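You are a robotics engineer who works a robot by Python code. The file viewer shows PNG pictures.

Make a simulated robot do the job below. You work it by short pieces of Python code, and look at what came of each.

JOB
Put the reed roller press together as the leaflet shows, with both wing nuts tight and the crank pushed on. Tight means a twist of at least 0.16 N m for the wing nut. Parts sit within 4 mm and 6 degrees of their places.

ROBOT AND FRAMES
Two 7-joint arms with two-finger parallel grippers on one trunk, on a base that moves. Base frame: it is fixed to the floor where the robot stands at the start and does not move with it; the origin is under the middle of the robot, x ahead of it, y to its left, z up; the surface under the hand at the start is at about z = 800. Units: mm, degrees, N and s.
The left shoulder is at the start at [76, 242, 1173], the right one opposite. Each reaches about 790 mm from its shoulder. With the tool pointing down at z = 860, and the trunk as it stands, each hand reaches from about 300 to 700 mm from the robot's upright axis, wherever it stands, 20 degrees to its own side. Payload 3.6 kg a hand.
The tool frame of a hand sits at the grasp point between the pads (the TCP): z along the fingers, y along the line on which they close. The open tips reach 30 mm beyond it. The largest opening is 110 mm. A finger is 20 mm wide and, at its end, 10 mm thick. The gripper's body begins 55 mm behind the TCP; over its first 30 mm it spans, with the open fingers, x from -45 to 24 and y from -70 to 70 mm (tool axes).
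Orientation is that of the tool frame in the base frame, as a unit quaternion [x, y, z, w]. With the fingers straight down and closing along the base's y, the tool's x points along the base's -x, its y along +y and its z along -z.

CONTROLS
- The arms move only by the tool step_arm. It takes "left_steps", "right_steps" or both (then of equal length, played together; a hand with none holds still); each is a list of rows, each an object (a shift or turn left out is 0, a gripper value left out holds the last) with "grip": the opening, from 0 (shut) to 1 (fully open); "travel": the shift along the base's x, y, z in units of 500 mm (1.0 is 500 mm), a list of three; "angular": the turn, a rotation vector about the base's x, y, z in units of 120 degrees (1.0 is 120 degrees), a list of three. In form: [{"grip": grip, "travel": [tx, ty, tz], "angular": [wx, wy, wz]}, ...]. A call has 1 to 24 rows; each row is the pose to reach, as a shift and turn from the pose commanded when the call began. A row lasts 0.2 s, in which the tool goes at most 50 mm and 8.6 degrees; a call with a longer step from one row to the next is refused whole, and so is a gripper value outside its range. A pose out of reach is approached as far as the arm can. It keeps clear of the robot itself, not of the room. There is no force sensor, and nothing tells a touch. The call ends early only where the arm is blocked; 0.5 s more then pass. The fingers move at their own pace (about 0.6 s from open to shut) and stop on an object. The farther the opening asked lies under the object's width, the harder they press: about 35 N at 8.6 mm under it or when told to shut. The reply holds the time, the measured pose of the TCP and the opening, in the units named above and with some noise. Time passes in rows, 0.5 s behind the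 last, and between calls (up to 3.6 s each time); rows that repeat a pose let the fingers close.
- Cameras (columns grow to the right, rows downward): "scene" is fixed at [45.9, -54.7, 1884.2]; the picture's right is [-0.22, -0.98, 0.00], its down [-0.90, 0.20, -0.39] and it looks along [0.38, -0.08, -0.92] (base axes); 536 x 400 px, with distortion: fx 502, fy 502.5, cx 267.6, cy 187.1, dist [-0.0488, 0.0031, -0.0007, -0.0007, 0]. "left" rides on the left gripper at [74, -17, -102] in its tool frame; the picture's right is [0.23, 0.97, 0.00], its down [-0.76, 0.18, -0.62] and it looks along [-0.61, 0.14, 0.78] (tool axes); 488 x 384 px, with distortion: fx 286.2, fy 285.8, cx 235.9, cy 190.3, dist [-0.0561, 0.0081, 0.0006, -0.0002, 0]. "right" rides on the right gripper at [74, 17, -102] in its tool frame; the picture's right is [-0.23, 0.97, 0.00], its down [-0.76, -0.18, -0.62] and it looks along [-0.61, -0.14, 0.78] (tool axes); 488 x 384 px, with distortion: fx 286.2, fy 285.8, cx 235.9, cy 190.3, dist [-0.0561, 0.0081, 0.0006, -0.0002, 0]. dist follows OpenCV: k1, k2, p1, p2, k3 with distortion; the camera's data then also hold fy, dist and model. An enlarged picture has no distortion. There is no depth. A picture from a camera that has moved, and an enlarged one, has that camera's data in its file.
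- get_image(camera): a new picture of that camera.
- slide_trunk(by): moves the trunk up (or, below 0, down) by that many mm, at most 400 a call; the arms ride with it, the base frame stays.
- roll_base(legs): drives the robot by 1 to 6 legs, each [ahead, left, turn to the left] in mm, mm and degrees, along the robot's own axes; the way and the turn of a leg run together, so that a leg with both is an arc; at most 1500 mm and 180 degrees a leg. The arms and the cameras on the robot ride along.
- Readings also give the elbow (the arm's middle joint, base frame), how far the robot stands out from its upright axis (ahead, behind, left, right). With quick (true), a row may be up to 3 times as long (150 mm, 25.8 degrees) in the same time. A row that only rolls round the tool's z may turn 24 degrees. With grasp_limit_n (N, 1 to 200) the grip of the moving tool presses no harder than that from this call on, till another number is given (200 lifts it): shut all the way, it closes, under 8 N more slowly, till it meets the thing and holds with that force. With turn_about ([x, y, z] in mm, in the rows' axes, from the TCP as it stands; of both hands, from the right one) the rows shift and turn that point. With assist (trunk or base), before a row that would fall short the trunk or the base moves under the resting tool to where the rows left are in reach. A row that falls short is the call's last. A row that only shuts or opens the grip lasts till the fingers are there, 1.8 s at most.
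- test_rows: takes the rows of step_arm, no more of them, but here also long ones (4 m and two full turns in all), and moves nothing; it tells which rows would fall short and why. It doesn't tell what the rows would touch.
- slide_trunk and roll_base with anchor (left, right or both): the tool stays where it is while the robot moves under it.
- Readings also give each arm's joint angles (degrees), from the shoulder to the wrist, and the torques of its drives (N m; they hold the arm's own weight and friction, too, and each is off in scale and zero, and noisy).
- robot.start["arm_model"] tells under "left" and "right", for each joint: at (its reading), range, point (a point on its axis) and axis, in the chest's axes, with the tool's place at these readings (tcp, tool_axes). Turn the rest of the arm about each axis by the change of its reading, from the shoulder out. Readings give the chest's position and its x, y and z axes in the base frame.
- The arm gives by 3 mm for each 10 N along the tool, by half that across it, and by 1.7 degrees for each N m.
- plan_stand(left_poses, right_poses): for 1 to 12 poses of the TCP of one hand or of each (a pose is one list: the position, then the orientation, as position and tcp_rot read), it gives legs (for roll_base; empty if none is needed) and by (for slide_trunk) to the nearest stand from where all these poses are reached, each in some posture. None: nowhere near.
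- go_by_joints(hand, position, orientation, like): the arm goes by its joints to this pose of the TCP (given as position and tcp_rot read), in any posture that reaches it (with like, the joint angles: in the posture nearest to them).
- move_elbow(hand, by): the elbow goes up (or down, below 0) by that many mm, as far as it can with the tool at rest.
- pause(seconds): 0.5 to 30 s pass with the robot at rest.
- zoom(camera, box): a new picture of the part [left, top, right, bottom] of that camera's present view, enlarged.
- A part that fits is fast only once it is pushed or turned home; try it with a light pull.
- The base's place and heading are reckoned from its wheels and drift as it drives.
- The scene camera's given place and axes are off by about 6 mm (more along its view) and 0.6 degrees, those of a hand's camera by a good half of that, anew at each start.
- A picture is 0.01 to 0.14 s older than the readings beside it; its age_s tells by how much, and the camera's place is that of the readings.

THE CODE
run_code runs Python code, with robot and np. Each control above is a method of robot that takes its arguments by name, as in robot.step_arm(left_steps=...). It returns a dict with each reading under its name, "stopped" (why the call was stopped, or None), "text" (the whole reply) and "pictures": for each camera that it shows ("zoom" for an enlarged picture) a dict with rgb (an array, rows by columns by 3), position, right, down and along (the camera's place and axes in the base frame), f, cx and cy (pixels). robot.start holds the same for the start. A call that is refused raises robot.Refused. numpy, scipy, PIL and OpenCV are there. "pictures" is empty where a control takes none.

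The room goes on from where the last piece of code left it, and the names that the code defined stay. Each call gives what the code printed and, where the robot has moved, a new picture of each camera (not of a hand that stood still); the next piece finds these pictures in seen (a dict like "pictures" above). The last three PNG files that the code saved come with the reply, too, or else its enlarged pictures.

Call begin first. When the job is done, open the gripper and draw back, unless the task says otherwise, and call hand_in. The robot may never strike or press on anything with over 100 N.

Request:
begin()

```text
The code runs in /workdir/runs/start0.
t: 0.0
left_position: [457.2, 102.1, 1195.9]
left_tcp_rot: [-0.001, 1.0, 0.0, 0.0]
left_gripper_width: 110.3
left_joint angles: [135.1, 25.6, -99.2, 92.1, 162.3, -118.0, 105.4]
left_joint torques: [14.06, -0.13, 7.64, -2.98, -0.03, -0.04, -0.03]
left_elbow: [318.2, 349.2, 1341.4]
right_position: [330.7, -245.6, 1239.3]
right_tcp_rot: [0.001, 1.0, 0.0, 0.0]
right_gripper_width: 110.2
right_joint angles: [137.7, 55.9, -82.1, 117.8, -109.6, 147.8, -168.1]
right_joint torques: [8.31, -3.68, 5.2, -2.92, 0.12, -0.02, -0.02]
right_elbow: [229.8, -484.1, 1301.2]
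trunk travel left (down, up): [-289.0, 474.0]
robot x, y, heading: [-0.8, -0.8, 0.0]
stands out: [513.0, 274.0, 418.0, 550.0]
chest position: [56.5, -0.0, 1175.4]
chest axes: [[0.9875, 0.0, -0.1577], [0.0, 1.0, 0.0001], [0.1577, -0.0001, 0.9875]]
at 0 s; pictures: scene, right, left
```

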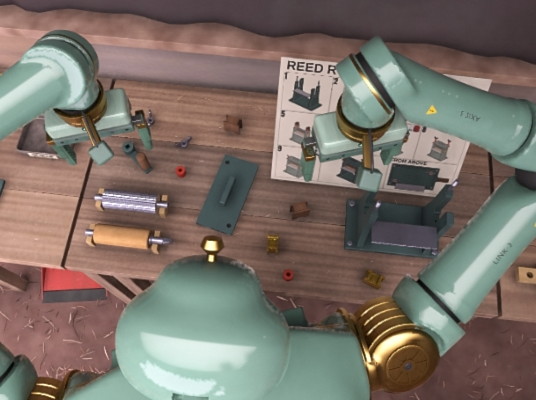

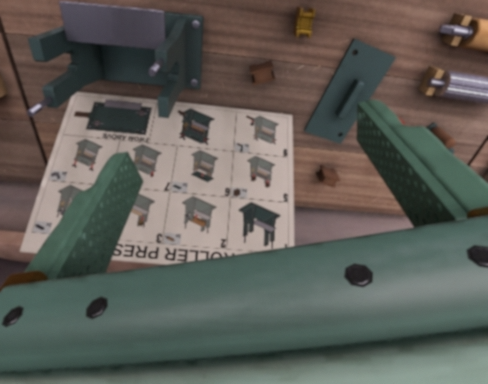

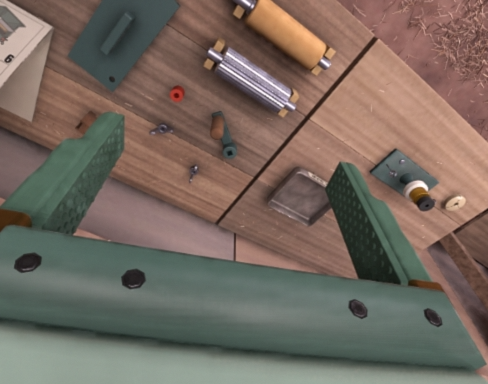

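```python
from PIL import Image
import json
print(robot.start.keys())
print(robot.start['arm_model'])
for k,p in robot.start['pictures'].items():
    print(k,{a:(b if a!='rgb' else b.shape) for a,b in p.items()})
r=robot.zoom(camera='right',box=[20,80,300,280])
print(r['text'])
print({a:(b if a!='rgb' else b.shape) for a,b in r['pictures']['zoom'].items()})
Image.fromarray(r['pictures']['zoom']['rgb']).rotate(180).save('a.png')
r=robot.zoom(camera='scene',box=[260,40,500,220])
Image.fromarray(r['pictures']['zoom']['rgb']).save('b.png')
```

```text
dict_keys(['stopped', 'text', 't', 'left_position', 'left_tcp_rot', 'left_gripper_width', 'left_joint angles', 'left_joint torques', 'left_elbow', 'right_position', 'right_tcp_rot', 'right_gripper_width', 'right_joint angles', 'right_joint torques', 'right_elbow', 'trunk travel left (down, up)', 'robot x, y, heading', 'stands out', 'chest position', 'chest axes', 'pictures', 'arm_model'])
{'left': {'at': [135.08, 25.58, -99.2, 92.1, 162.27, -117.98, 105.38], 'range': [[-66.0, 170.0], [-23.0, 147.0], [-147.0, 147.0], [2.0, 144.0], [-164.0, 164.0], [-164.0, 164.0], [-172.0, 172.0]], 'point': [[19.4, 173.8, 0.2], [19.4, 241.8, 0.2], [79.0, 282.2, 60.0], [230.1, 350.6, 205.0], [285.0, 278.7, 239.1], [361.5, 101.4, 271.6], [370.2, 101.4, 217.3]], 'axis': [[0.0, -1.0, 0.0001], [-0.7084, 0.0001, 0.7058], [-0.6366, -0.4318, -0.639], [0.6506, 0.1441, -0.7456], [-0.3904, 0.9056, -0.1656], [-0.9037, 0.2289, 0.362], [-0.1579, 0.0003, 0.9875]], 'slides': [False, False, False, False, False, False, False], 'tcp': [391.5, 101.3, 84.0], 'tool_axes': [[-0.9875, -0.0011, -0.1579], [-0.001, 1.0, -0.0004], [0.1579, -0.0003, -0.9875]]}, 'right': {'at': [137.71, 55.86, -82.13, 117.77, -109.58, 147.82, -168.1], 'range': [[-66.0, 170.0], [-23.0, 147.0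], [-147.0, 147.0], [2.0, 144.0], [-164.0, 164.0], [-164.0, 164.0], [-172.0, 172.0]], 'point': [[19.4, -173.6, 0.2], [19.4, -241.6, 0.2], [54.7, -319.1, 39.1], [150.2, -483.6, 150.2], [186.6, -416.6, 209.6], [230.1, -244.7, 292.7], [238.8, -244.7, 238.4]], 'axis': [[0.0, -1.0, 0.0001], [0.7401, -0.0001, -0.6725], [0.3774, -0.8277, 0.4154], [-0.8094, -0.0768, 0.5822], [0.2223, 0.8776, 0.4248], [-0.0974, 0.8473, -0.5221], [0.1576, 0.0, -0.9875]], 'slides': [False, False, False, False, False, False, False], 'tcp': [260.0, -244.7, 105.1], 'tool_axes': [[-0.9875, 0.0001, -0.1576], [0.0001, 1.0, 0.0], [0.1576, 0.0, -0.9875]]}}
scene {'position': array([  45.9,  -54.7, 1884.2]), 'right': array([-0.2171, -0.9761,  0.    ]), 'down': array([-0.8986,  0.1999, -0.3906]), 'along': array([ 0.3813, -0.0848, -0.9206]), 'f': 502.0, 'cx': 267.6, 'cy': 187.1, 'fy': 502.5, 'dist': array([-0.0488,  0.0031, -0.0007, -0.0007,  0.    ]), 'model': 'radial', 'age_s': 0.092, 'rgb': (400, 536, 3)}
right {'position': array([ 257.4, -227.3, 1340.9]), 'right': array([ 0.227 ,  0.9739, -0.0013]), 'down': array([ 0.7625, -0.1769,  0.6223]), 'along': array([ 0.6059, -0.1422, -0.7827]), 'f': 286.2, 'cx': 235.9, 'cy': 190.3, 'fy': 285.8, 'dist': array([-0.0561,  0.0081,  0.0006, -0.0002,  0.    ]), 'model': 'radial', 'age_s': 0.099, 'rgb': (384, 488, 3)}
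left {'position': array([ 383.8,   83.2, 1299. ]), 'right': array([-0.2286,  0.9735,  0.0016]), 'down': array([0.7621, 0.1779, 0.6226]), 'along': array([ 0.6058,  0.1435, -0.7826]), 'f': 286.2, 'cx': 235.9, 'cy': 190.3, 'fy': 285.8, 'dist': array([-0.0561,  0.0081,  0.0006, -0.0002,  0.    ]), 'model': 'radial', 'age_s': 0.094, 'rgb': (384, 488, 3)}
1.69 times; it has an f, cx and cy of its own
{'position': array([ 257.4, -227.3, 1340.9]), 'right': array([ 0.227 ,  0.9739, -0.0013]), 'down': array([ 0.7625, -0.1769,  0.6223]), 'along': array([ 0.6059, -0.1422, -0.7827]), 'f': 482.4, 'cx': 378.5, 'cy': 211.2, 'age_s': 0.099, 'rgb': (385, 488, 3)}
at 0 s; pictures: a.png, b.png
```

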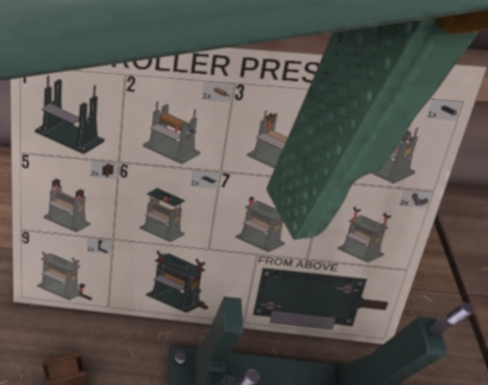

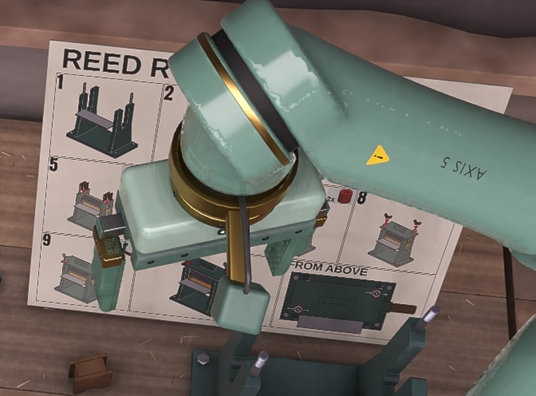

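```python
helpers = r'''
import numpy as np, cv2
from PIL import Image, ImageDraw
from scipy.spatial.transform import Rotation as Rot, Slerp
np.set_printoptions(precision=1, suppress=True)
S={}
def upd(r):
    for k,v in r.items():
        if k not in('pictures','text'): S[k]=v
    return r
def P(h): return np.array(S[h+'_position'],float)
def Q(h): return Rot.from_quat(S[h+'_tcp_rot'])
def W(h): return S[h+'_gripper_width']
def Rdown(yaw=0,pitch=0):
    # fingers down; yaw about base z; pitch>0 tilts fingers to point forward (away from the camera side)
    return Rot.from_euler('z',yaw,degrees=True)*Rot.from_euler('y',-pitch,degrees=True)*Rot.from_quat([0,1,0,0])
def rows_for(h,wps,step=45,astep=8,grip=None):
    p0,R0=CMD[h]
    rows=[];pp,RR=p0,R0
    for (p,R) in wps:
        p=np.array(p,float)
        if R is None: R=RR
        d=(R*RR.inv()).as_rotvec()
        n=max(1,int(np.ceil(max(np.linalg.norm(p-pp)/step,np.degrees(np.linalg.norm(d))/astep)-1e-6)))
        for i in range(1,n+1):
            rows.append((pp+(p-pp)*i/n,Rot.from_rotvec(d*i/n)*RR))
        pp,RR=p,R
    return rows
def enc(h,poses,grip=None):
    p0,R0=CMD[h]; out=[]
    for p,R in poses:
        o={'travel':[float(x) for x in (p-p0)/500],'angular':[float(x) for x in np.degrees((R*R0.inv()).as_rotvec())/120]}
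        if grip is not None: o['grip']=float(grip)
        out.append(o)
    return out
def play(h,poses,grip=None,verbose=True,**kw):
    i=0
    while i<len(poses):
        n=min(24,len(poses)-i)
        while n>1 and max(np.degrees((R*CMD[h][1].inv()).magnitude()) for p,R in poses[i:i+n])>118: n-=1
        ch=poses[i:i+n]
        r=upd(robot.step_arm(**{h+'_steps':enc(h,ch,grip)},**kw))
        i+=n
        if r['stopped']:
            print('STOPPED',r['stopped']); print(r['text']); sync(h); break
        CMD[h]=(ch[-1][0].copy(),ch[-1][1])
        e=np.linalg.norm(P(h)-CMD[h][0])
        if e>6:
            print('large err',e,r['text']); 
    if verbose: st(h)
    return r
def st(h):
    print(h,'pos',P(h),'err',P(h)-CMD[h][0],'rot err',np.degrees((Q(h)*CMD[h][1].inv()).as_rotvec()),'w',W(h),'J',np.array(S[h+'_joint angles']))
def sync(h): CMD[h]=(P(h),Q(h))
def move(h,p=None,R=None,grip=None,step=45,astep=8,**kw):
    if p is None: p=CMD[h][0]
    return play(h,rows_for(h,[(p,R)],step,astep),grip,**kw)
def rel(h,d,**kw): return move(h,CMD[h][0]+np.array(d,float),**kw)
def path(h,wps,grip=None,step=45,astep=8,**kw): return play(h,rows_for(h,wps,step,astep),grip,**kw)
def gr(h,mm,n=2,**kw): return play(h,[CMD[h]]*n,grip=min(1,max(0,mm/110.)),**kw)
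def test(h,wps):
    r=robot.test_rows(**{h+'_steps':enc(h,[(np.array(p,float),R) for p,R in wps])}); print(r['text']); return r
def img(c): return robot.get_image(camera=c)['pictures'][c]
def zoom(c,box): return robot.zoom(camera=c,box=[int(round(b)) for b in box])['pictures']['zoom']
def save(p,name,flip=False,scale=1):
    im=Image.fromarray(p['rgb'] if isinstance(p,dict) else p)
    if scale!=1: im=im.resize((int(im.width*scale),int(im.height*scale)),Image.BICUBIC)
    if flip: im=im.rotate(180)
    im.save(name)
def Kmat(p): return np.array([[p['f'],0,p['cx']],[0,p.get('fy',p['f']),p['cy']],[0,0,1.]])
def Rc(p):
    M=np.array([p['right'],p['down'],p['along']],float)
    u,s,v=np.linalg.svd(M); return u@v
def ray(p,u,v):
    d=np.array(p.get('dist',np.zeros(5)),float)
    xy=cv2.undistortPoints(np.array([[[u,v]]],float),Kmat(p),d)[0,0]
    w=Rc(p).T@np.array([xy[0],xy[1],1.]); return np.array(p['position'],float),w/np.linalg.norm(w)
def onz(p,u,v,z):
    o,w=ray(p,u,v); return o+w*(z-o[2])/w[2]
def proj(p,X):
    X=np.atleast_2d(np.array(X,float)); d=np.array(p.get('dist',np.zeros(5)),float)
    Xc=(X-np.array(p['position']))@Rc(p).T
    return cv2.projectPoints(Xc,np.zeros(3),np.zeros(3),Kmat(p),d)[0][:,0,:]
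def tri(obs):
    A=np.zeros((3,3));b=np.zeros(3);rs=[]
    for p,u,v in obs:
        o,w=ray(p,u,v);M=np.eye(3)-np.outer(w,w);A+=M;b+=M@o;rs.append((o,M))
    X=np.linalg.solve(A,b)
    return X,[round(float(np.linalg.norm(M@(X-o))),2) for o,M in rs]
'''
open('helpers.py','w').write(helpers)
CMD={}
exec(helpers)
upd(robot.start)
CMD['left']=(P('left'),Rdown()); CMD['right']=(P('right'),Rdown())
start=robot.start['pictures']
r=move('right',[300,-520,1150])
print(r['text'])
```

```text
large err 235.385492331197 t: 1.5
left_position: [457.2, 102.1, 1196.0]
left_tcp_rot: [-0.001, 1.0, 0.0, 0.0]
left_gripper_width: 110.3
left_joint angles: [135.1, 25.6, -99.2, 92.1, 162.4, -118.0, 105.4]
left_joint torques: [14.5, -0.81, 7.51, -2.84, 0.05, -0.17, -0.11]
left_elbow: [318.2, 349.2, 1341.4]
right_position: [324.0, -296.3, 1219.2]
right_tcp_rot: [0.002, 1.0, 0.001, 0.003]
right_gripper_width: 110.2
right_joint angles: [169.3, 63.2, -121.4, 121.2, -96.2, 130.8, -172.5]
right_joint torques: [5.59, -7.58, 5.22, -3.17, 0.04, 0.04, 0.0]
right_elbow: [148.7, -511.3, 1319.7]
right hand out of reach, approached as far as the arm can: row 2 (row 2: joint 1, 7 at its end (1 is at the shoulder); short by 27.0 mm and 0.0 degrees)
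right joints allow a turn about the tool's z of: [350.0, 0.0]
trunk travel left (down, up): [-289.0, 474.0]
robot x, y, heading: [-0.8, -0.8, 0.0]
stands out: [513.0, 274.0, 417.0, 583.0]
chest position: [56.5, -0.1, 1175.2]
chest axes: [[0.9875, -0.0001, -0.1579], [0.0001, 1.0, 0.0001], [0.1579, -0.0002, 0.9875]]
right pos [ 324.  -296.3 1219.2] err [ 24.  223.7  69.2] rot err [ 0.1 -0.3 -0.2] w 110.2 J [ 169.3   63.2 -121.4  121.2  -96.2  130.8 -172.5]
t: 1.5
left_position: [457.2, 102.1, 1196.0]
left_tcp_rot: [-0.001, 1.0, 0.0, 0.0]
left_gripper_width: 110.3
left_joint angles: [135.1, 25.6, -99.2, 92.1, 162.4, -118.0, 105.4]
left_joint torques: [14.5, -0.81, 7.51, -2.84, 0.05, -0.17, -0.11]
left_elbow: [318.2, 349.2, 1341.4]
right_position: [324.0, -296.3, 1219.2]
right_tcp_rot: [0.002, 1.0, 0.001, 0.003]
right_gripper_width: 110.2
right_joint angles: [169.3, 63.2, -121.4, 121.2, -96.2, 130.8, -172.5]
right_joint torques: [5.59, -7.58, 5.22, -3.17, 0.04, 0.04, 0.0]
right_elbow: [148.7, -511.3, 1319.7]
right hand out of reach, approached as far as the arm can: row 2 (row 2: joint 1, 7 at its end (1 is at the shoulder); short by 27.0 mm and 0.0 degrees)
right joints allow a turn about the tool's z of: [350.0, 0.0]
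trunk travel left (down, up): [-289.0, 474.0]
robot x, y, heading: [-0.8, -0.8, 0.0]
stands out: [513.0, 274.0, 417.0, 583.0]
chest position: [56.5, -0.1, 1175.2]
chest axes: [[0.9875, -0.0001, -0.1579], [0.0001, 1.0, 0.0001], [0.1579, -0.0002, 0.9875]]
at 2 s; pictures: scene, right
```

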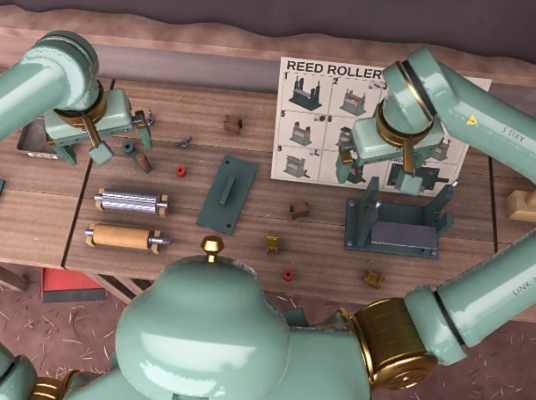

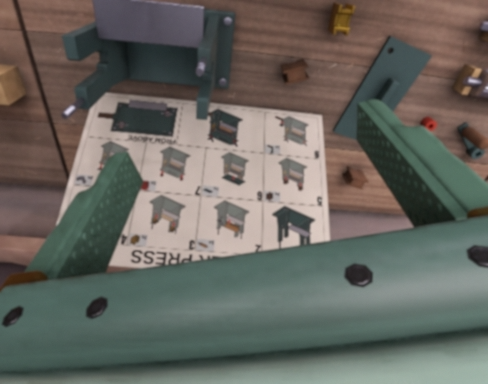

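```python
sync('right'); CMD['right']=(P('right'),Rdown())
kin = r'''
from scipy.optimize import least_squares
AM=robot.start['arm_model']
def chest():
    return np.array(S['chest position'],float), np.array(S['chest axes'],float).T
def fk(h,q,ch=None,allp=False):
    m=AM[h]; R=np.eye(3); t=np.zeros(3); pts=[]
    for i in range(7):
        a=np.array(m['axis'][i]);a=a/np.linalg.norm(a);p=np.array(m['point'][i])
        pts.append(R@p+t)
        Ri=Rot.from_rotvec(a*np.radians(q[i]-m['at'][i])).as_matrix()
        t=R@(p-Ri@p)+t; R=R@Ri
    c,C=ch if ch is not None else chest()
    X=c+C@(R@np.array(m['tcp'])+t); Rt=Rot.from_matrix(C@R@np.array(m['tool_axes']).T)
    if allp: return X,Rt,np.array([c+C@p for p in pts])
    return X,Rt
def ik(h,p,R,q0,ch=None,wm=0.02):
    rg=np.array(AM[h]['range']);mid=rg.mean(1);hw=(rg[:,1]-rg[:,0])/2
    def f(q):
        X,Rt=fk(h,q,ch)
        return np.r_[X-p,np.degrees((Rt*R.inv()).as_rotvec())*3,wm*50*((q-mid)/hw)**3]
    s=least_squares(f,np.clip(q0,rg[:,0]+1,rg[:,1]-1),bounds=(rg[:,0],rg[:,1]),max_nfev=80)
    return s.x,np.linalg.norm(s.fun[:6])
def iks(h,p,R,n=20,ch=None):
    rg=np.array(AM[h]['range']);out=[];rng=np.random.default_rng(0)
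    for i in range(n):
        q,e=ik(h,np.array(p,float),R,rng.uniform(rg[:,0],rg[:,1]),ch)
        if e<1 and not any(np.abs(q-o).max()<15 for o in out): out.append(q)
    for q in out: print(q,'margin',np.minimum(q-rg[:,0],rg[:,1]-q).min().round(),'elbow',fk(h,q,ch,True)[2][3])
    return out
'''
open('kin.py','w').write(kin); exec(kin)
for h in ['left','right']:
    X,Rt=fk(h,S[h+'_joint angles']); print(X,P(h),Rt.as_quat())
sc=seen['scene']
for n,(u,v) in dict(frameFL=(345,250),frameFR=(438,258),frameBL=(347,200),leafL=(272,178),leafR=(455,195),plate=(227,195),rollerS=(131,202),rollerW=(128,238),brass1=(273,243),brass2=(372,278),red1=(288,274),red2=(181,171),brown1=(299,210),brown2=(232,124),crank=(135,155),wn1=(184,143),wn2=(150,117),edgeL=(0,262),edgeR=(536,322)).items():
    print(n,onz(sc,u,v,805))
iks('right',[400,-250,900],Rdown())
print();iks('left',[450,150,850],Rdown())
```

```text
[ 456.   101.1 1196.5] [ 457.2  102.1 1196. ] [-0.  1. -0. -0.]
[ 322.4 -297.4 1219.2] [ 324.  -296.3 1219.2] [0. 1. 0. 0.]
frameFL [ 307.4 -289.1  805. ]
frameFR [ 244.  -486.2  805. ]
frameBL [ 421.4 -326.4  805. ]
leafL [ 513.3 -169.3  805. ]
leafR [ 378.1 -577.3  805. ]
plate [493.9 -57.8 805. ]
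rollerS [524.9 162.5 805. ]
rollerW [439.7 179.1 805. ]
brass1 [ 358.1 -136.5  805. ]
brass2 [ 233.8 -329.4  805. ]
red1 [ 282.6 -152.9  805. ]
red2 [577.9  37.3 805. ]
brown1 [ 421.7 -212.   805. ]
brown2 [ 677. -105.  805.]
crank [644.  139.3 805. ]
wn1 [650.4  18.9 805. ]
wn2 [741.3  90.6 805. ]
edgeL [445.3 466.6 805. ]
edgeR [  63.5 -645.2  805. ]
[ 100.8   58.3 -108.9  123.8 -125.4   89.4 -139.8] margin 20.0 elbow [ 263.3 -492.6 1168.7]
[  81.8   59.6  -86.5  123.8  108.7 -103.1   96.7] margin 20.0 elbow [ 250.8 -496.2 1120. ]

[  97.2   34.5 -112.5  106.2 -121.4   80.4 -129.3] margin 35.0 elbow [ 347.4  396.4 1152.2]
[  76.2   37.3  -85.7  106.2  102.3 -103.6  101.4] margin 38.0 elbow [ 321.5  407.6 1071. ]
at 2 s; pictures: none, as the robot has not moved
```

```python
save(zoom('scene',[275,62,365,129]),'a.png',scale=2)
save(zoom('scene',[268,110,358,185]),'b.png',scale=2)
save(zoom('right',[80,90,200,180]),'c.png',flip=True,scale=2)
```

```text
at 2 s; pictures: a.png, b.png, c.png
```

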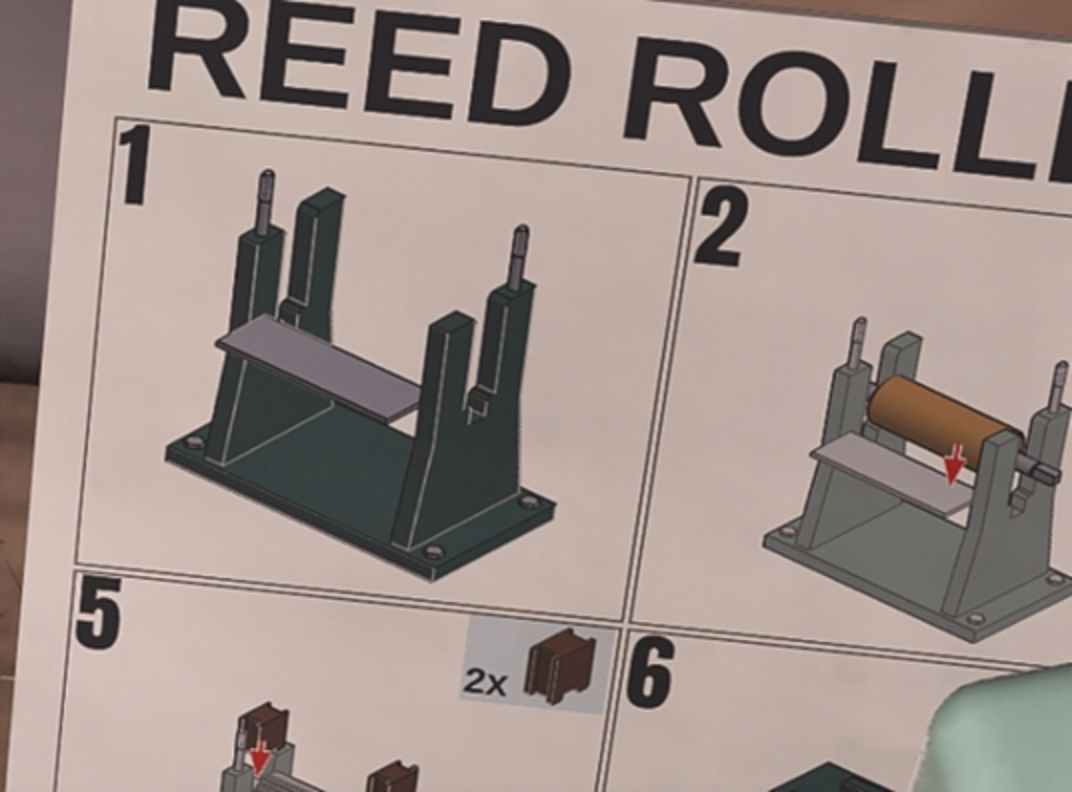

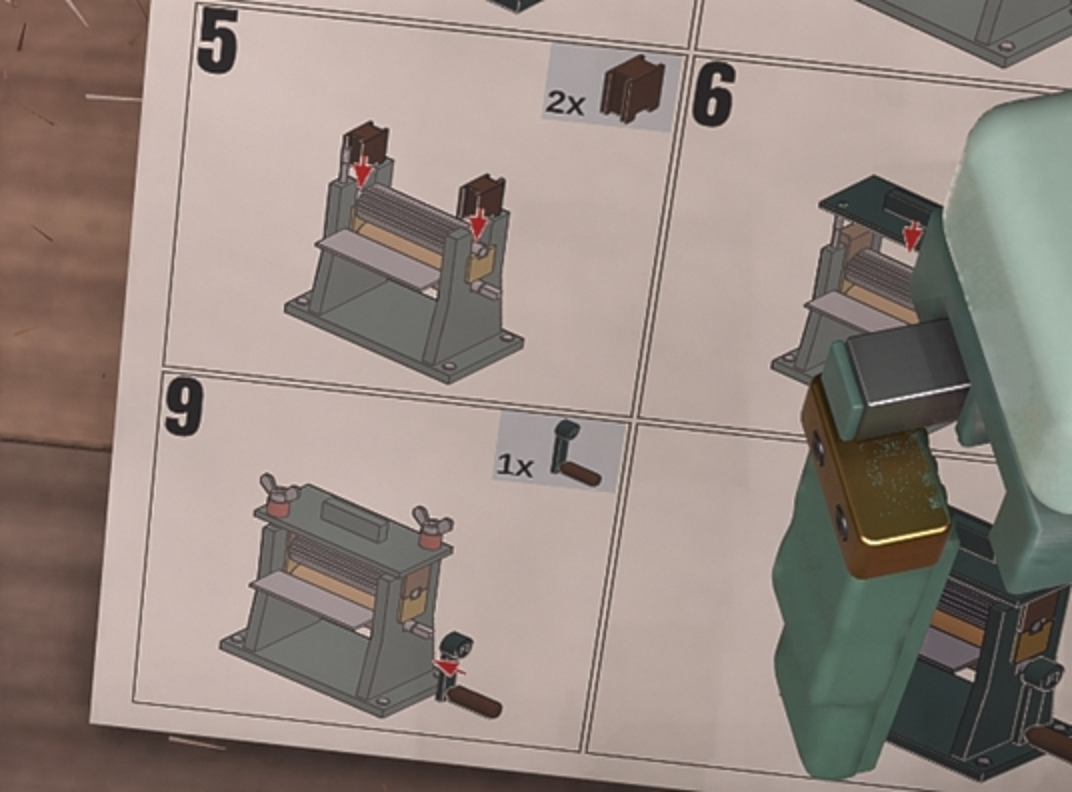

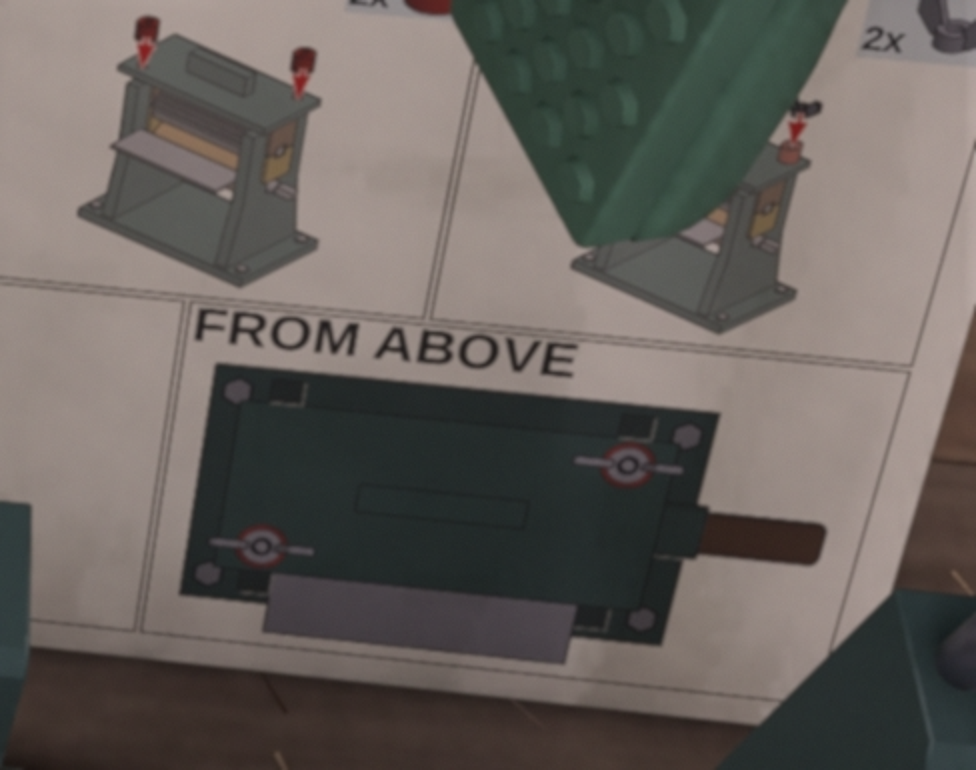

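```python
def gj(h,p,R,like=None):
    kw={} if like is None else {'like':[float(x) for x in like]}
    r=upd(robot.go_by_joints(hand=h,position=[float(x) for x in p],orientation=[float(x) for x in R.as_quat()],**kw))
    CMD[h]=(np.array(p,float),R)
    if r['stopped']: print(r['text']); sync(h)
    st(h); return r
qs=iks('right',[200,-600,1100],Rdown(-60))
```

```text
[ 121.3   15.    78.5  108.8  -78.  -106.8  -31.6] margin 35.0 elbow [ 345.6 -350.  1288.8]
[  61.8  132.2  -57.1  108.8  -98.4  103.2 -169.5] margin 3.0 elbow [ -67.1 -489.2 1301. ]
[121.   15.   78.4 108.8  34.1 107.1  80.2] margin 35.0 elbow [ 346.  -350.1 1287.8]
[  99.9  120.1  -68.2  108.8 -140.8  145.3  172. ] margin 0.0 elbow [ -57.5 -525.2 1181.2]
at 2 s; pictures: none, as the robot has not moved
```

```python
for p,y in [([200,-550,1050],-30),([200,-550,1050],0),([250,-600,1050],0),([200,-550,1050],30)]:
    print(p,y); iks('right',p,Rdown(y))
```

```text
[200, -550, 1050] -30
[ 114.5    8.2   83.6  122.7  -73.  -102.8  -69.1] margin 21.0 elbow [ 368.4 -315.2 1256.6]
[ -61.7   56.6   94.6  122.8 -148.6  148.9  148.5] margin 4.0 elbow [ -64.2 -518.3 1126.1]
[115.3   8.2  83.9 122.8  42.9 101.7  47.4] margin 21.0 elbow [ 367.4 -314.7 1260.3]
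[ -63.6   56.6   95.5  122.8  151.7 -146.3   88.2] margin 2.0 elbow [ -66.2 -518.  1131. ]
[  76.8  129.5  -67.5  122.8  137.4 -104.7   58.5] margin 17.0 elbow [ -84.7 -499.4 1249.9]
[  94.4  125.8  -74.3  122.7 -123.3  122.   165.9] margin 6.0 elbow [ -82.9 -511.1 1193.2]
[200, -550, 1050] 0
[ 122.5    7.6   87.5  122.7  -82.1  -92.  -101.3] margin 21.0 elbow [ 355.3 -312.  1295. ]
[ -63.6   56.6   95.5  122.8 -146.   146.3  120.6] margin 2.0 elbow [ -66.2 -518.  1131.1]
[116.2   8.1  84.4 122.8  43.  100.5  18.2] margin 21.0 elbow [ 366.2 -314.2 1264.7]
[ -63.4   56.6   95.4  122.8  151.8 -146.6   58.5] margin 3.0 elbow [ -66.  -518.  1130.5]
[  76.4  129.6  -67.4  122.8  137.3 -104.3   28.3] margin 17.0 elbow [ -84.6 -499.1 1251.3]
[  80.5  128.6  -68.8  122.7 -111.6  108.3  141.5] margin 18.0 elbow [ -85.4 -502.4 1237.6]
[250, -600, 1050] 0
[ 114.8   11.8   86.7  107.   -72.5 -103.2  -86.4] margin 35.0 elbow [ 363.4 -334.1 1255.2]
[ -58.8   66.8   89.5  107.  -150.7  145.3  115.4] margin 7.0 elbow [ -13.3 -539.9 1135.9]
[ -55.3   66.8   87.4  107.   147.  -148.6   54. ] margin 11.0 elbow [ -10.6 -539.9 1129.5]
[  67.7  119.5  -61.7  107.   137.  -104.    23.4] margin 27.0 elbow [ -29.4 -525.8 1252.5]
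[116.3  11.7  87.6 107.   42.8 101.2  30.4] margin 35.0 elbow [ 361.4 -333.7 1262.2]
[128.6  12.   95.  107.   39.8  85.3  41.6] margin 35.0 elbow [ 337.1 -335.1 1317.7]
[  62.1  121.1  -59.5  107.  -103.7   99.4  139.3] margin 26.0 elbow [ -27.1 -521.7 1268.4]
[200, -550, 1050] 30
[ 127.     7.5   89.7  122.7  -87.   -86.3 -131.8] margin 21.0 elbow [ 345.5 -311.5 1315.5]
[ 108.7    9.    80.8  122.8  -66.  -111.3 -126.5] margin 21.0 elbow [ 374.2 -319.2 1227.6]
[ -64.4   56.5   95.9  122.8 -145.   145.3   91.3] margin 2.0 elbow [ -67.  -517.9 1133.1]
[  75.2  130.   -67.   122.8 -107.3  103.1  113. ] margin 17.0 elbow [ -84.3 -498.  1255.5]
[116.2   8.   84.4 122.8  43.  100.5 -11.8] margin 21.0 elbow [ 366.2 -314.2 1264.7]
[ -63.4   56.6   95.4  122.8  151.9 -146.6   28.5] margin 3.0 elbow [ -65.9 -518.  1130.4]
[  77.   129.5  -67.6  122.8  137.4 -104.9   -1.3] margin 18.0 elbow [ -84.8 -499.6 1249.3]
[128.3   7.5  90.3 122.8  42.5  84.6  -0.9] margin 21.0 elbow [ 342.3 -311.4 1321.4]
at 2 s; pictures: none, as the robot has not moved
```

```python
gj('right',[250,-600,1120],Rdown(0),like=[70,110,-65,107,-103,99,139])
save(zoom('scene',[325,72,425,147]),'a.png',scale=2)
save(zoom('scene',[395,78,495,153]),'b.png',scale=2)
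save(zoom('scene',[320,112,460,200]),'c.png',scale=2)
```

```text
right pos [ 250.3 -599.6 1120. ] err [0.3 0.4 0. ] rot err [-0.1  0.1 -0.3] w 110.2 J [  63.1  120.7  -47.6  102.7 -110.5  118.1  130. ]
at 7 s; pictures: scene, right, a.png, b.png, c.png
```

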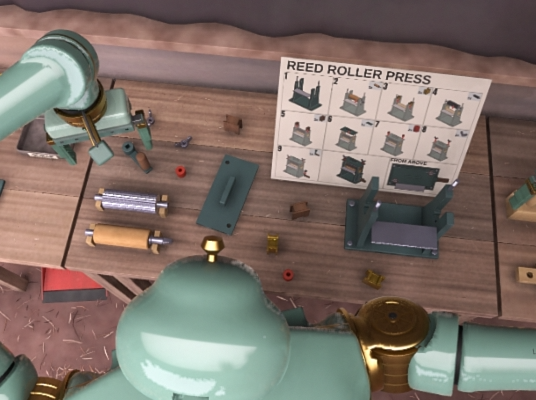

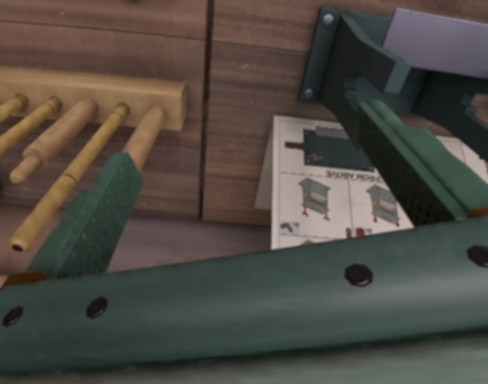

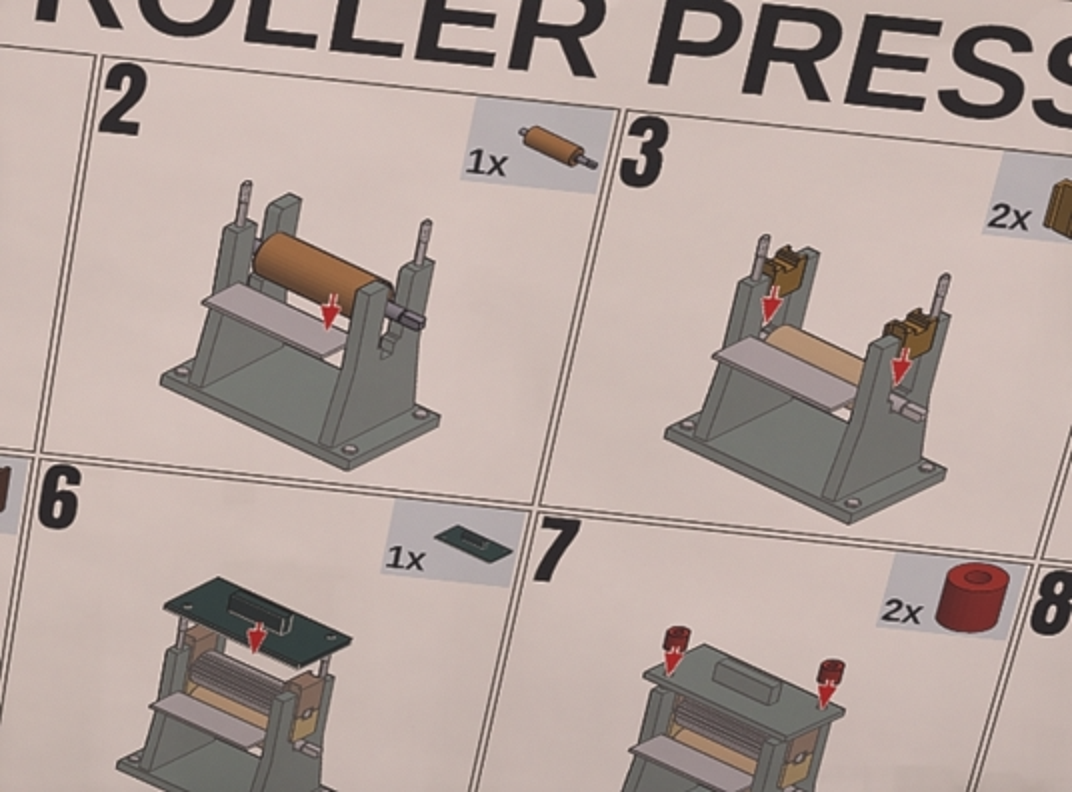

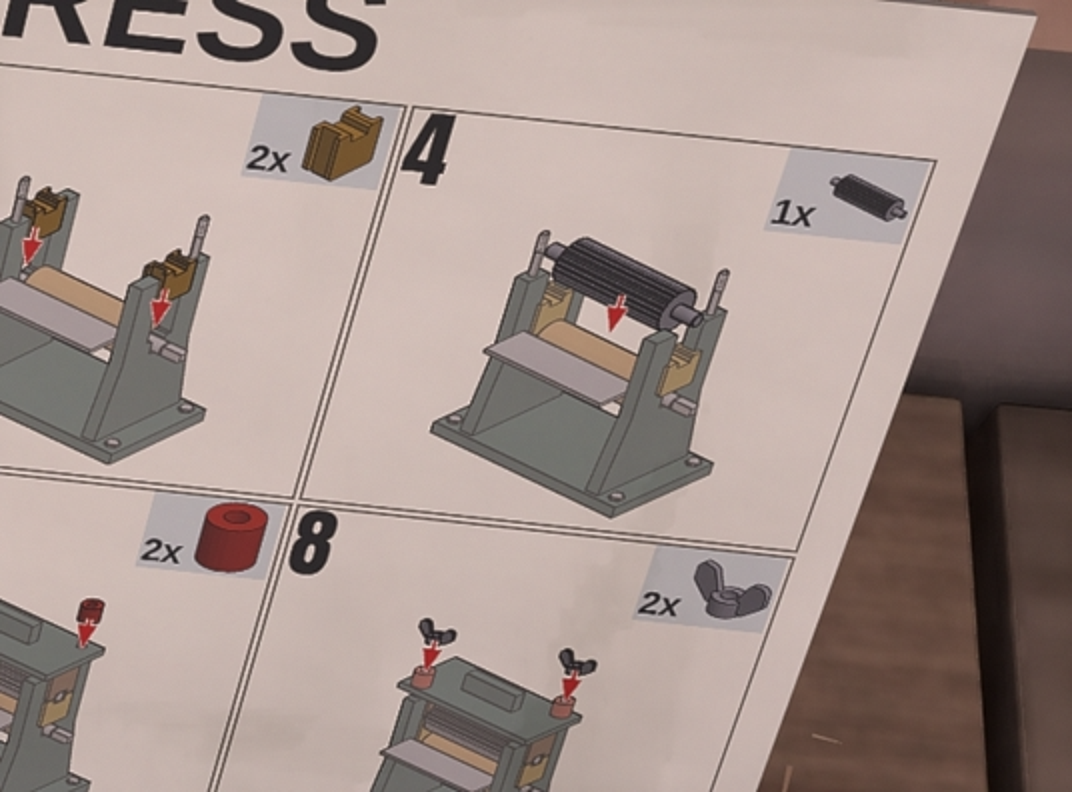

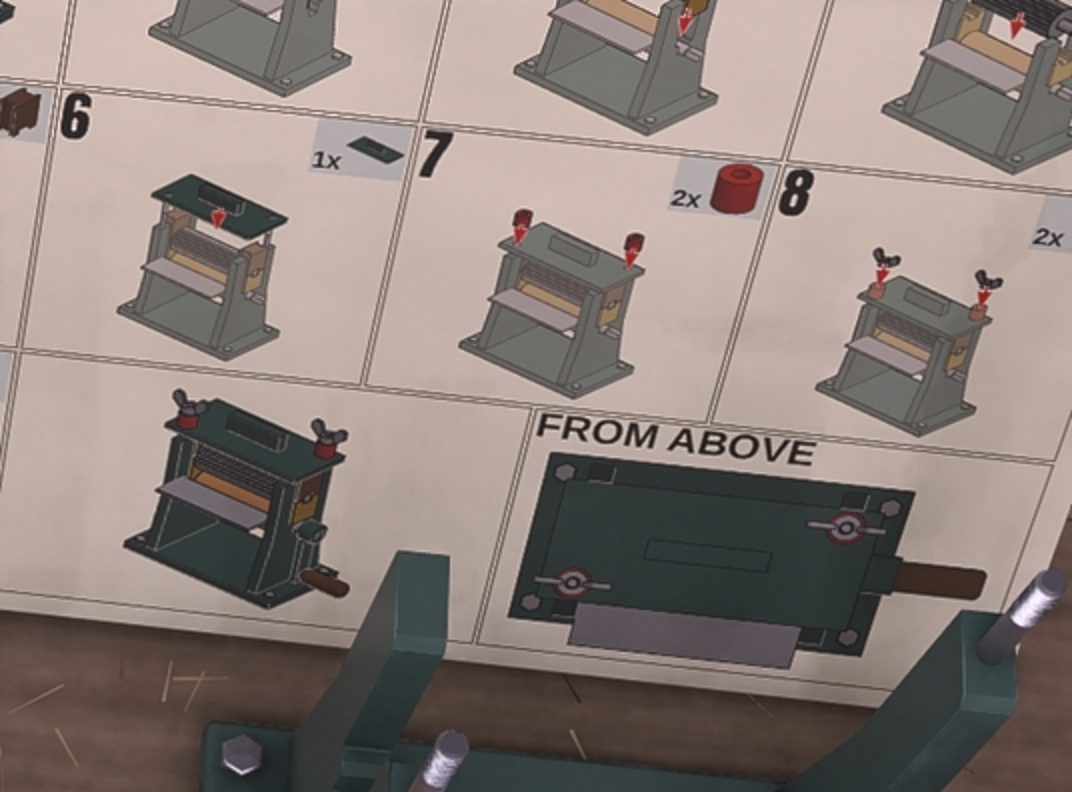

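```python
save(zoom('scene',[335,170,465,267]),'a.png',scale=2)
save(zoom('scene',[255,195,395,300]),'b.png',scale=2)
save(zoom('scene',[75,100,275,260]),'c.png',scale=2)
```

```text
at 7 s; pictures: a.png, b.png, c.png
```

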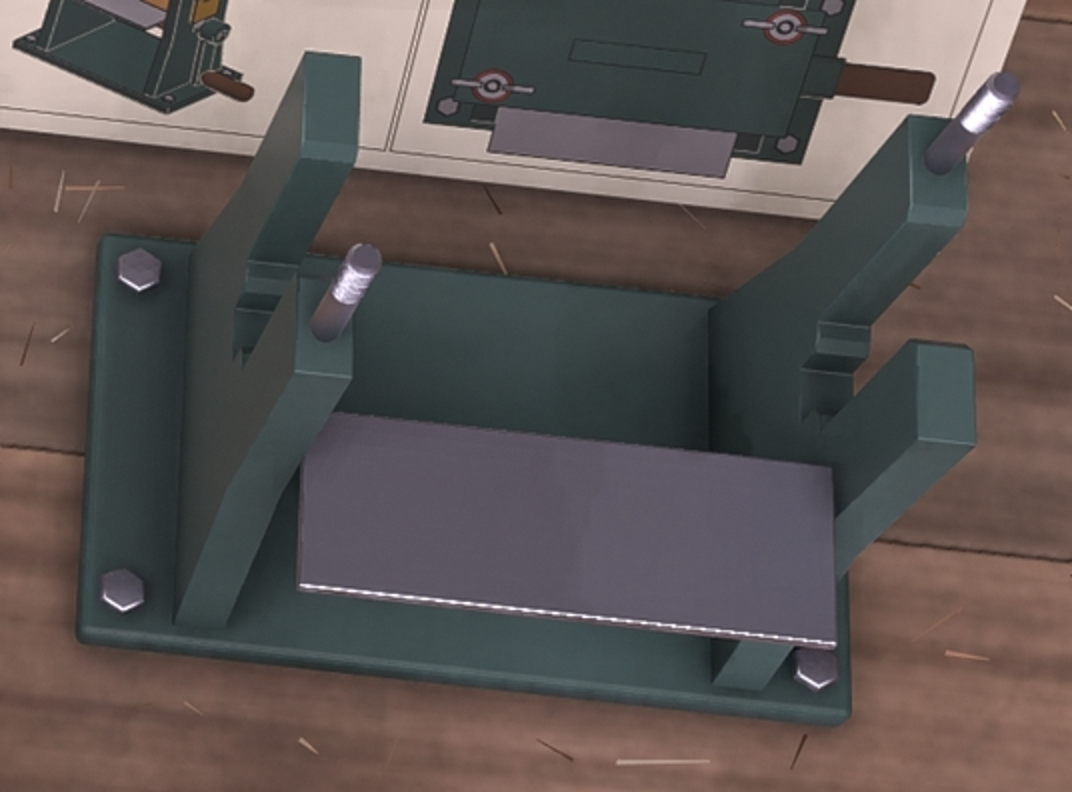

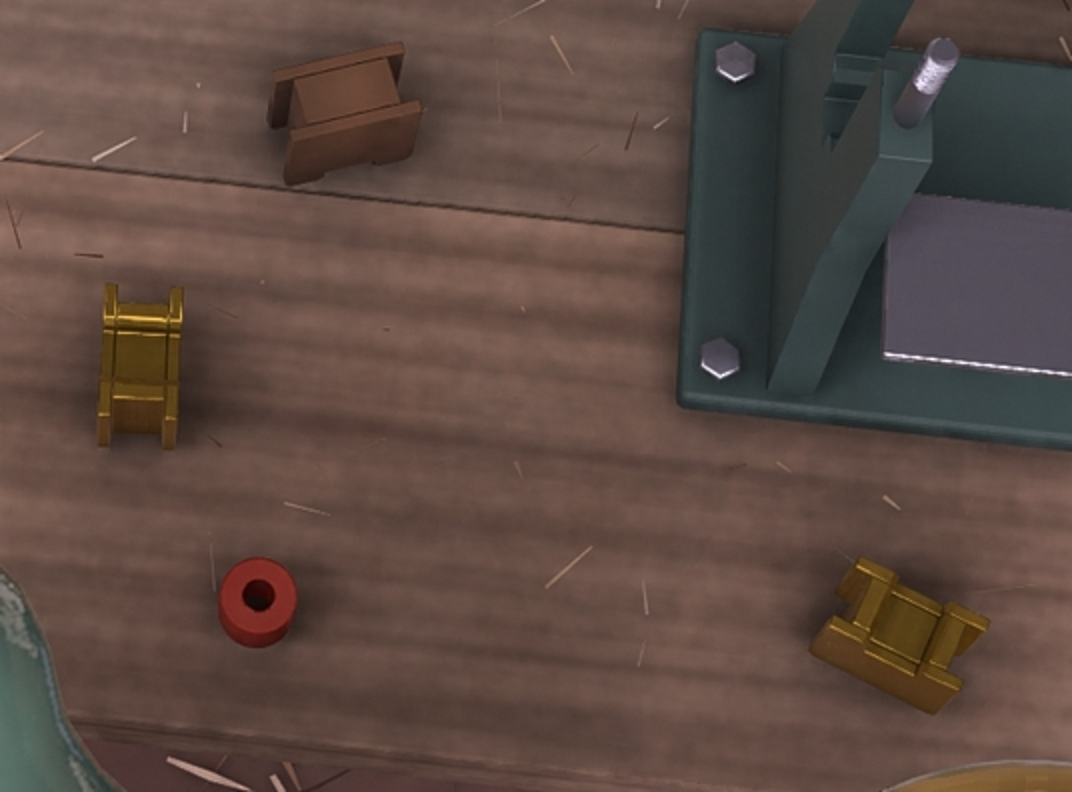

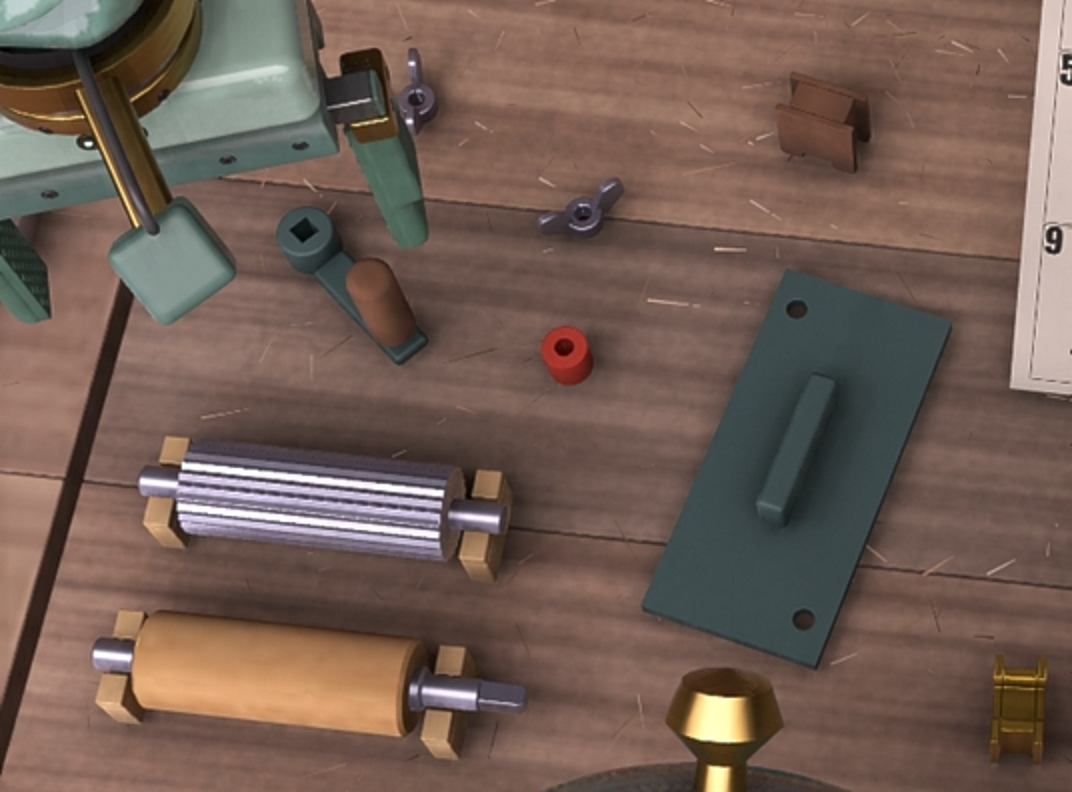

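```python
save(zoom('left',[140,80,270,190]),'a.png',scale=2,flip=True)
save(zoom('left',[190,0,350,125]),'b.png',scale=2,flip=True)
save(zoom('scene',[330,150,380,190]),'c.png',scale=2)
```

```text
at 7 s; pictures: a.png, b.png, c.png
```

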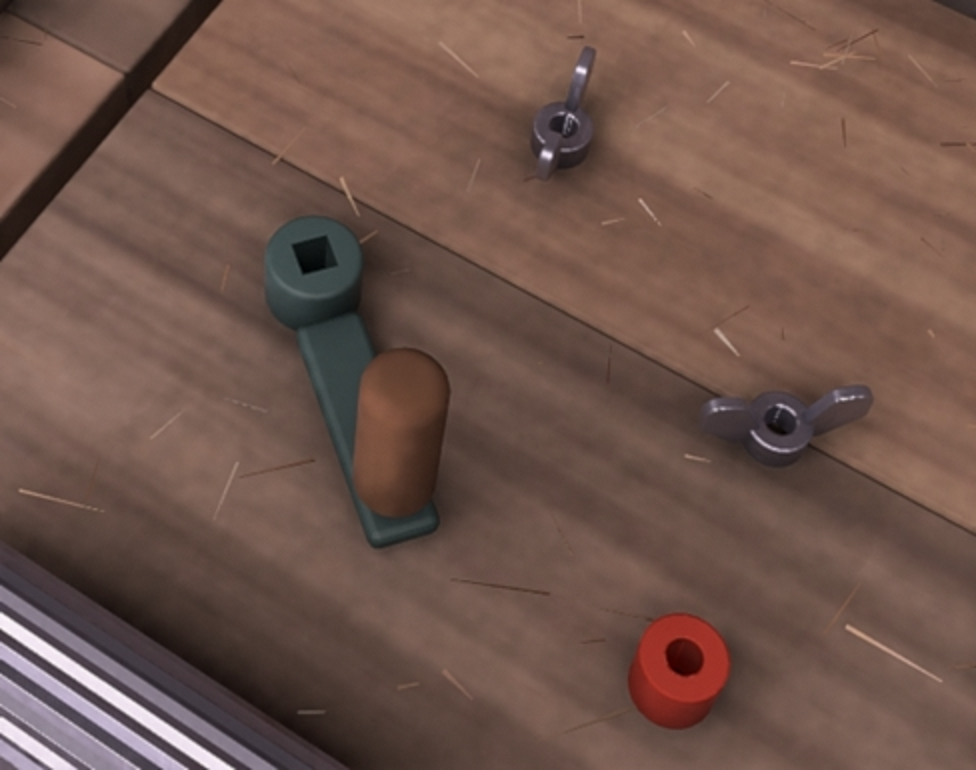

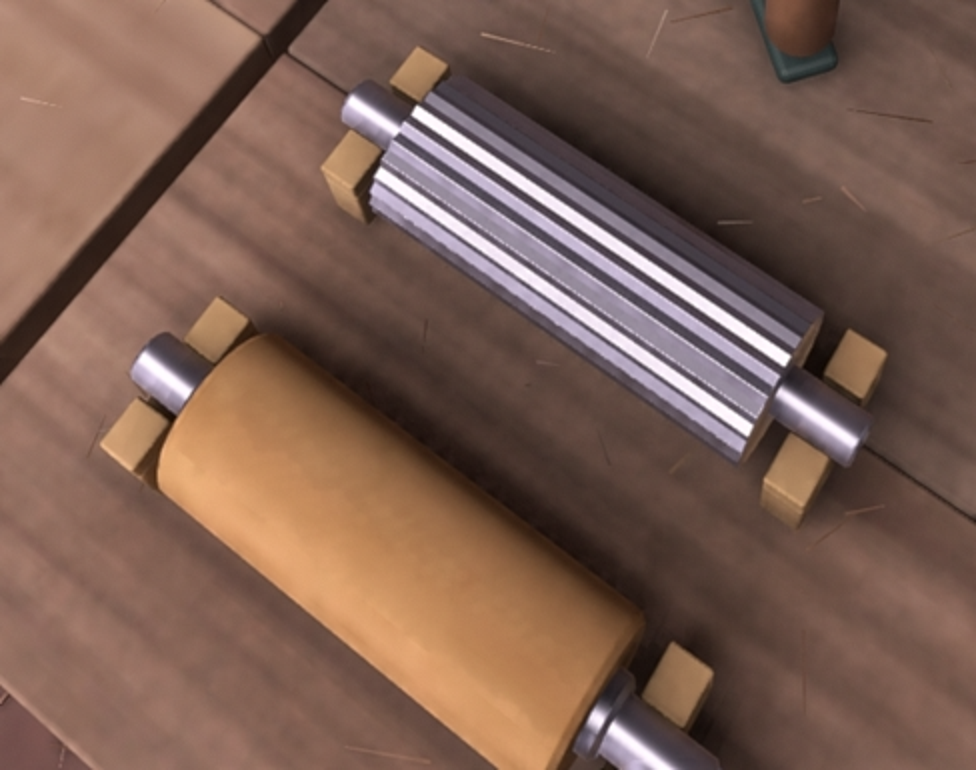

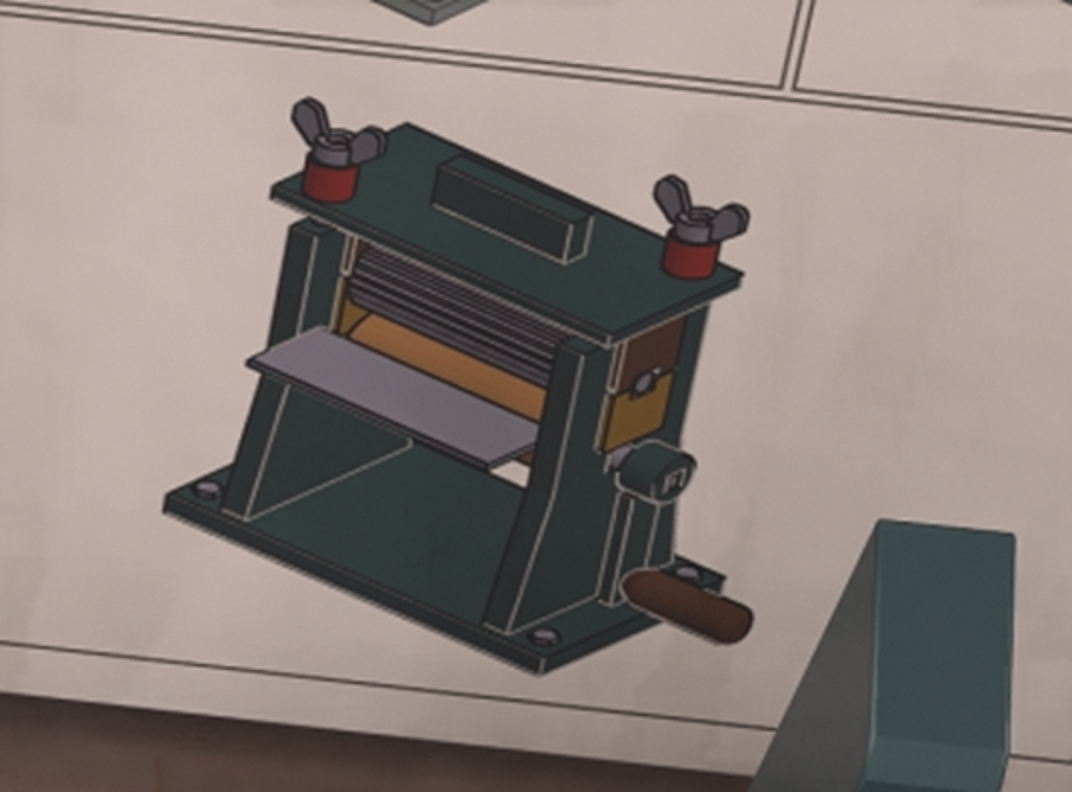

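```python
save(zoom('scene',[0,200,268,400]),'a.png',scale=1.5)
save(zoom('scene',[268,150,536,350]),'b.png',scale=1.5)
def pose(p,R): return [float(x) for x in p]+[float(x) for x in R.as_quat()]
r=robot.plan_stand(left_poses=[pose([741,91,830],Rdown(-18)),pose([440,179,840],Rdown(-108)),pose([332,-406,1000],Rdown(-18))],right_poses=[pose([332,-406,900],Rdown(72)),pose([234,-329,830],Rdown(-18))])
print(r)
```

```text
{'stopped': None, 'text': 'legs: [[75.0, -75.0, 0.0], [0.0, 0.0, -60.0]]\nby: 0.0', 'legs': [[75.0, -75.0, 0.0], [0.0, 0.0, -60.0]], 'by': 0.0, 'pictures': {}}
at 7 s; pictures: scene, a.png, b.png
```

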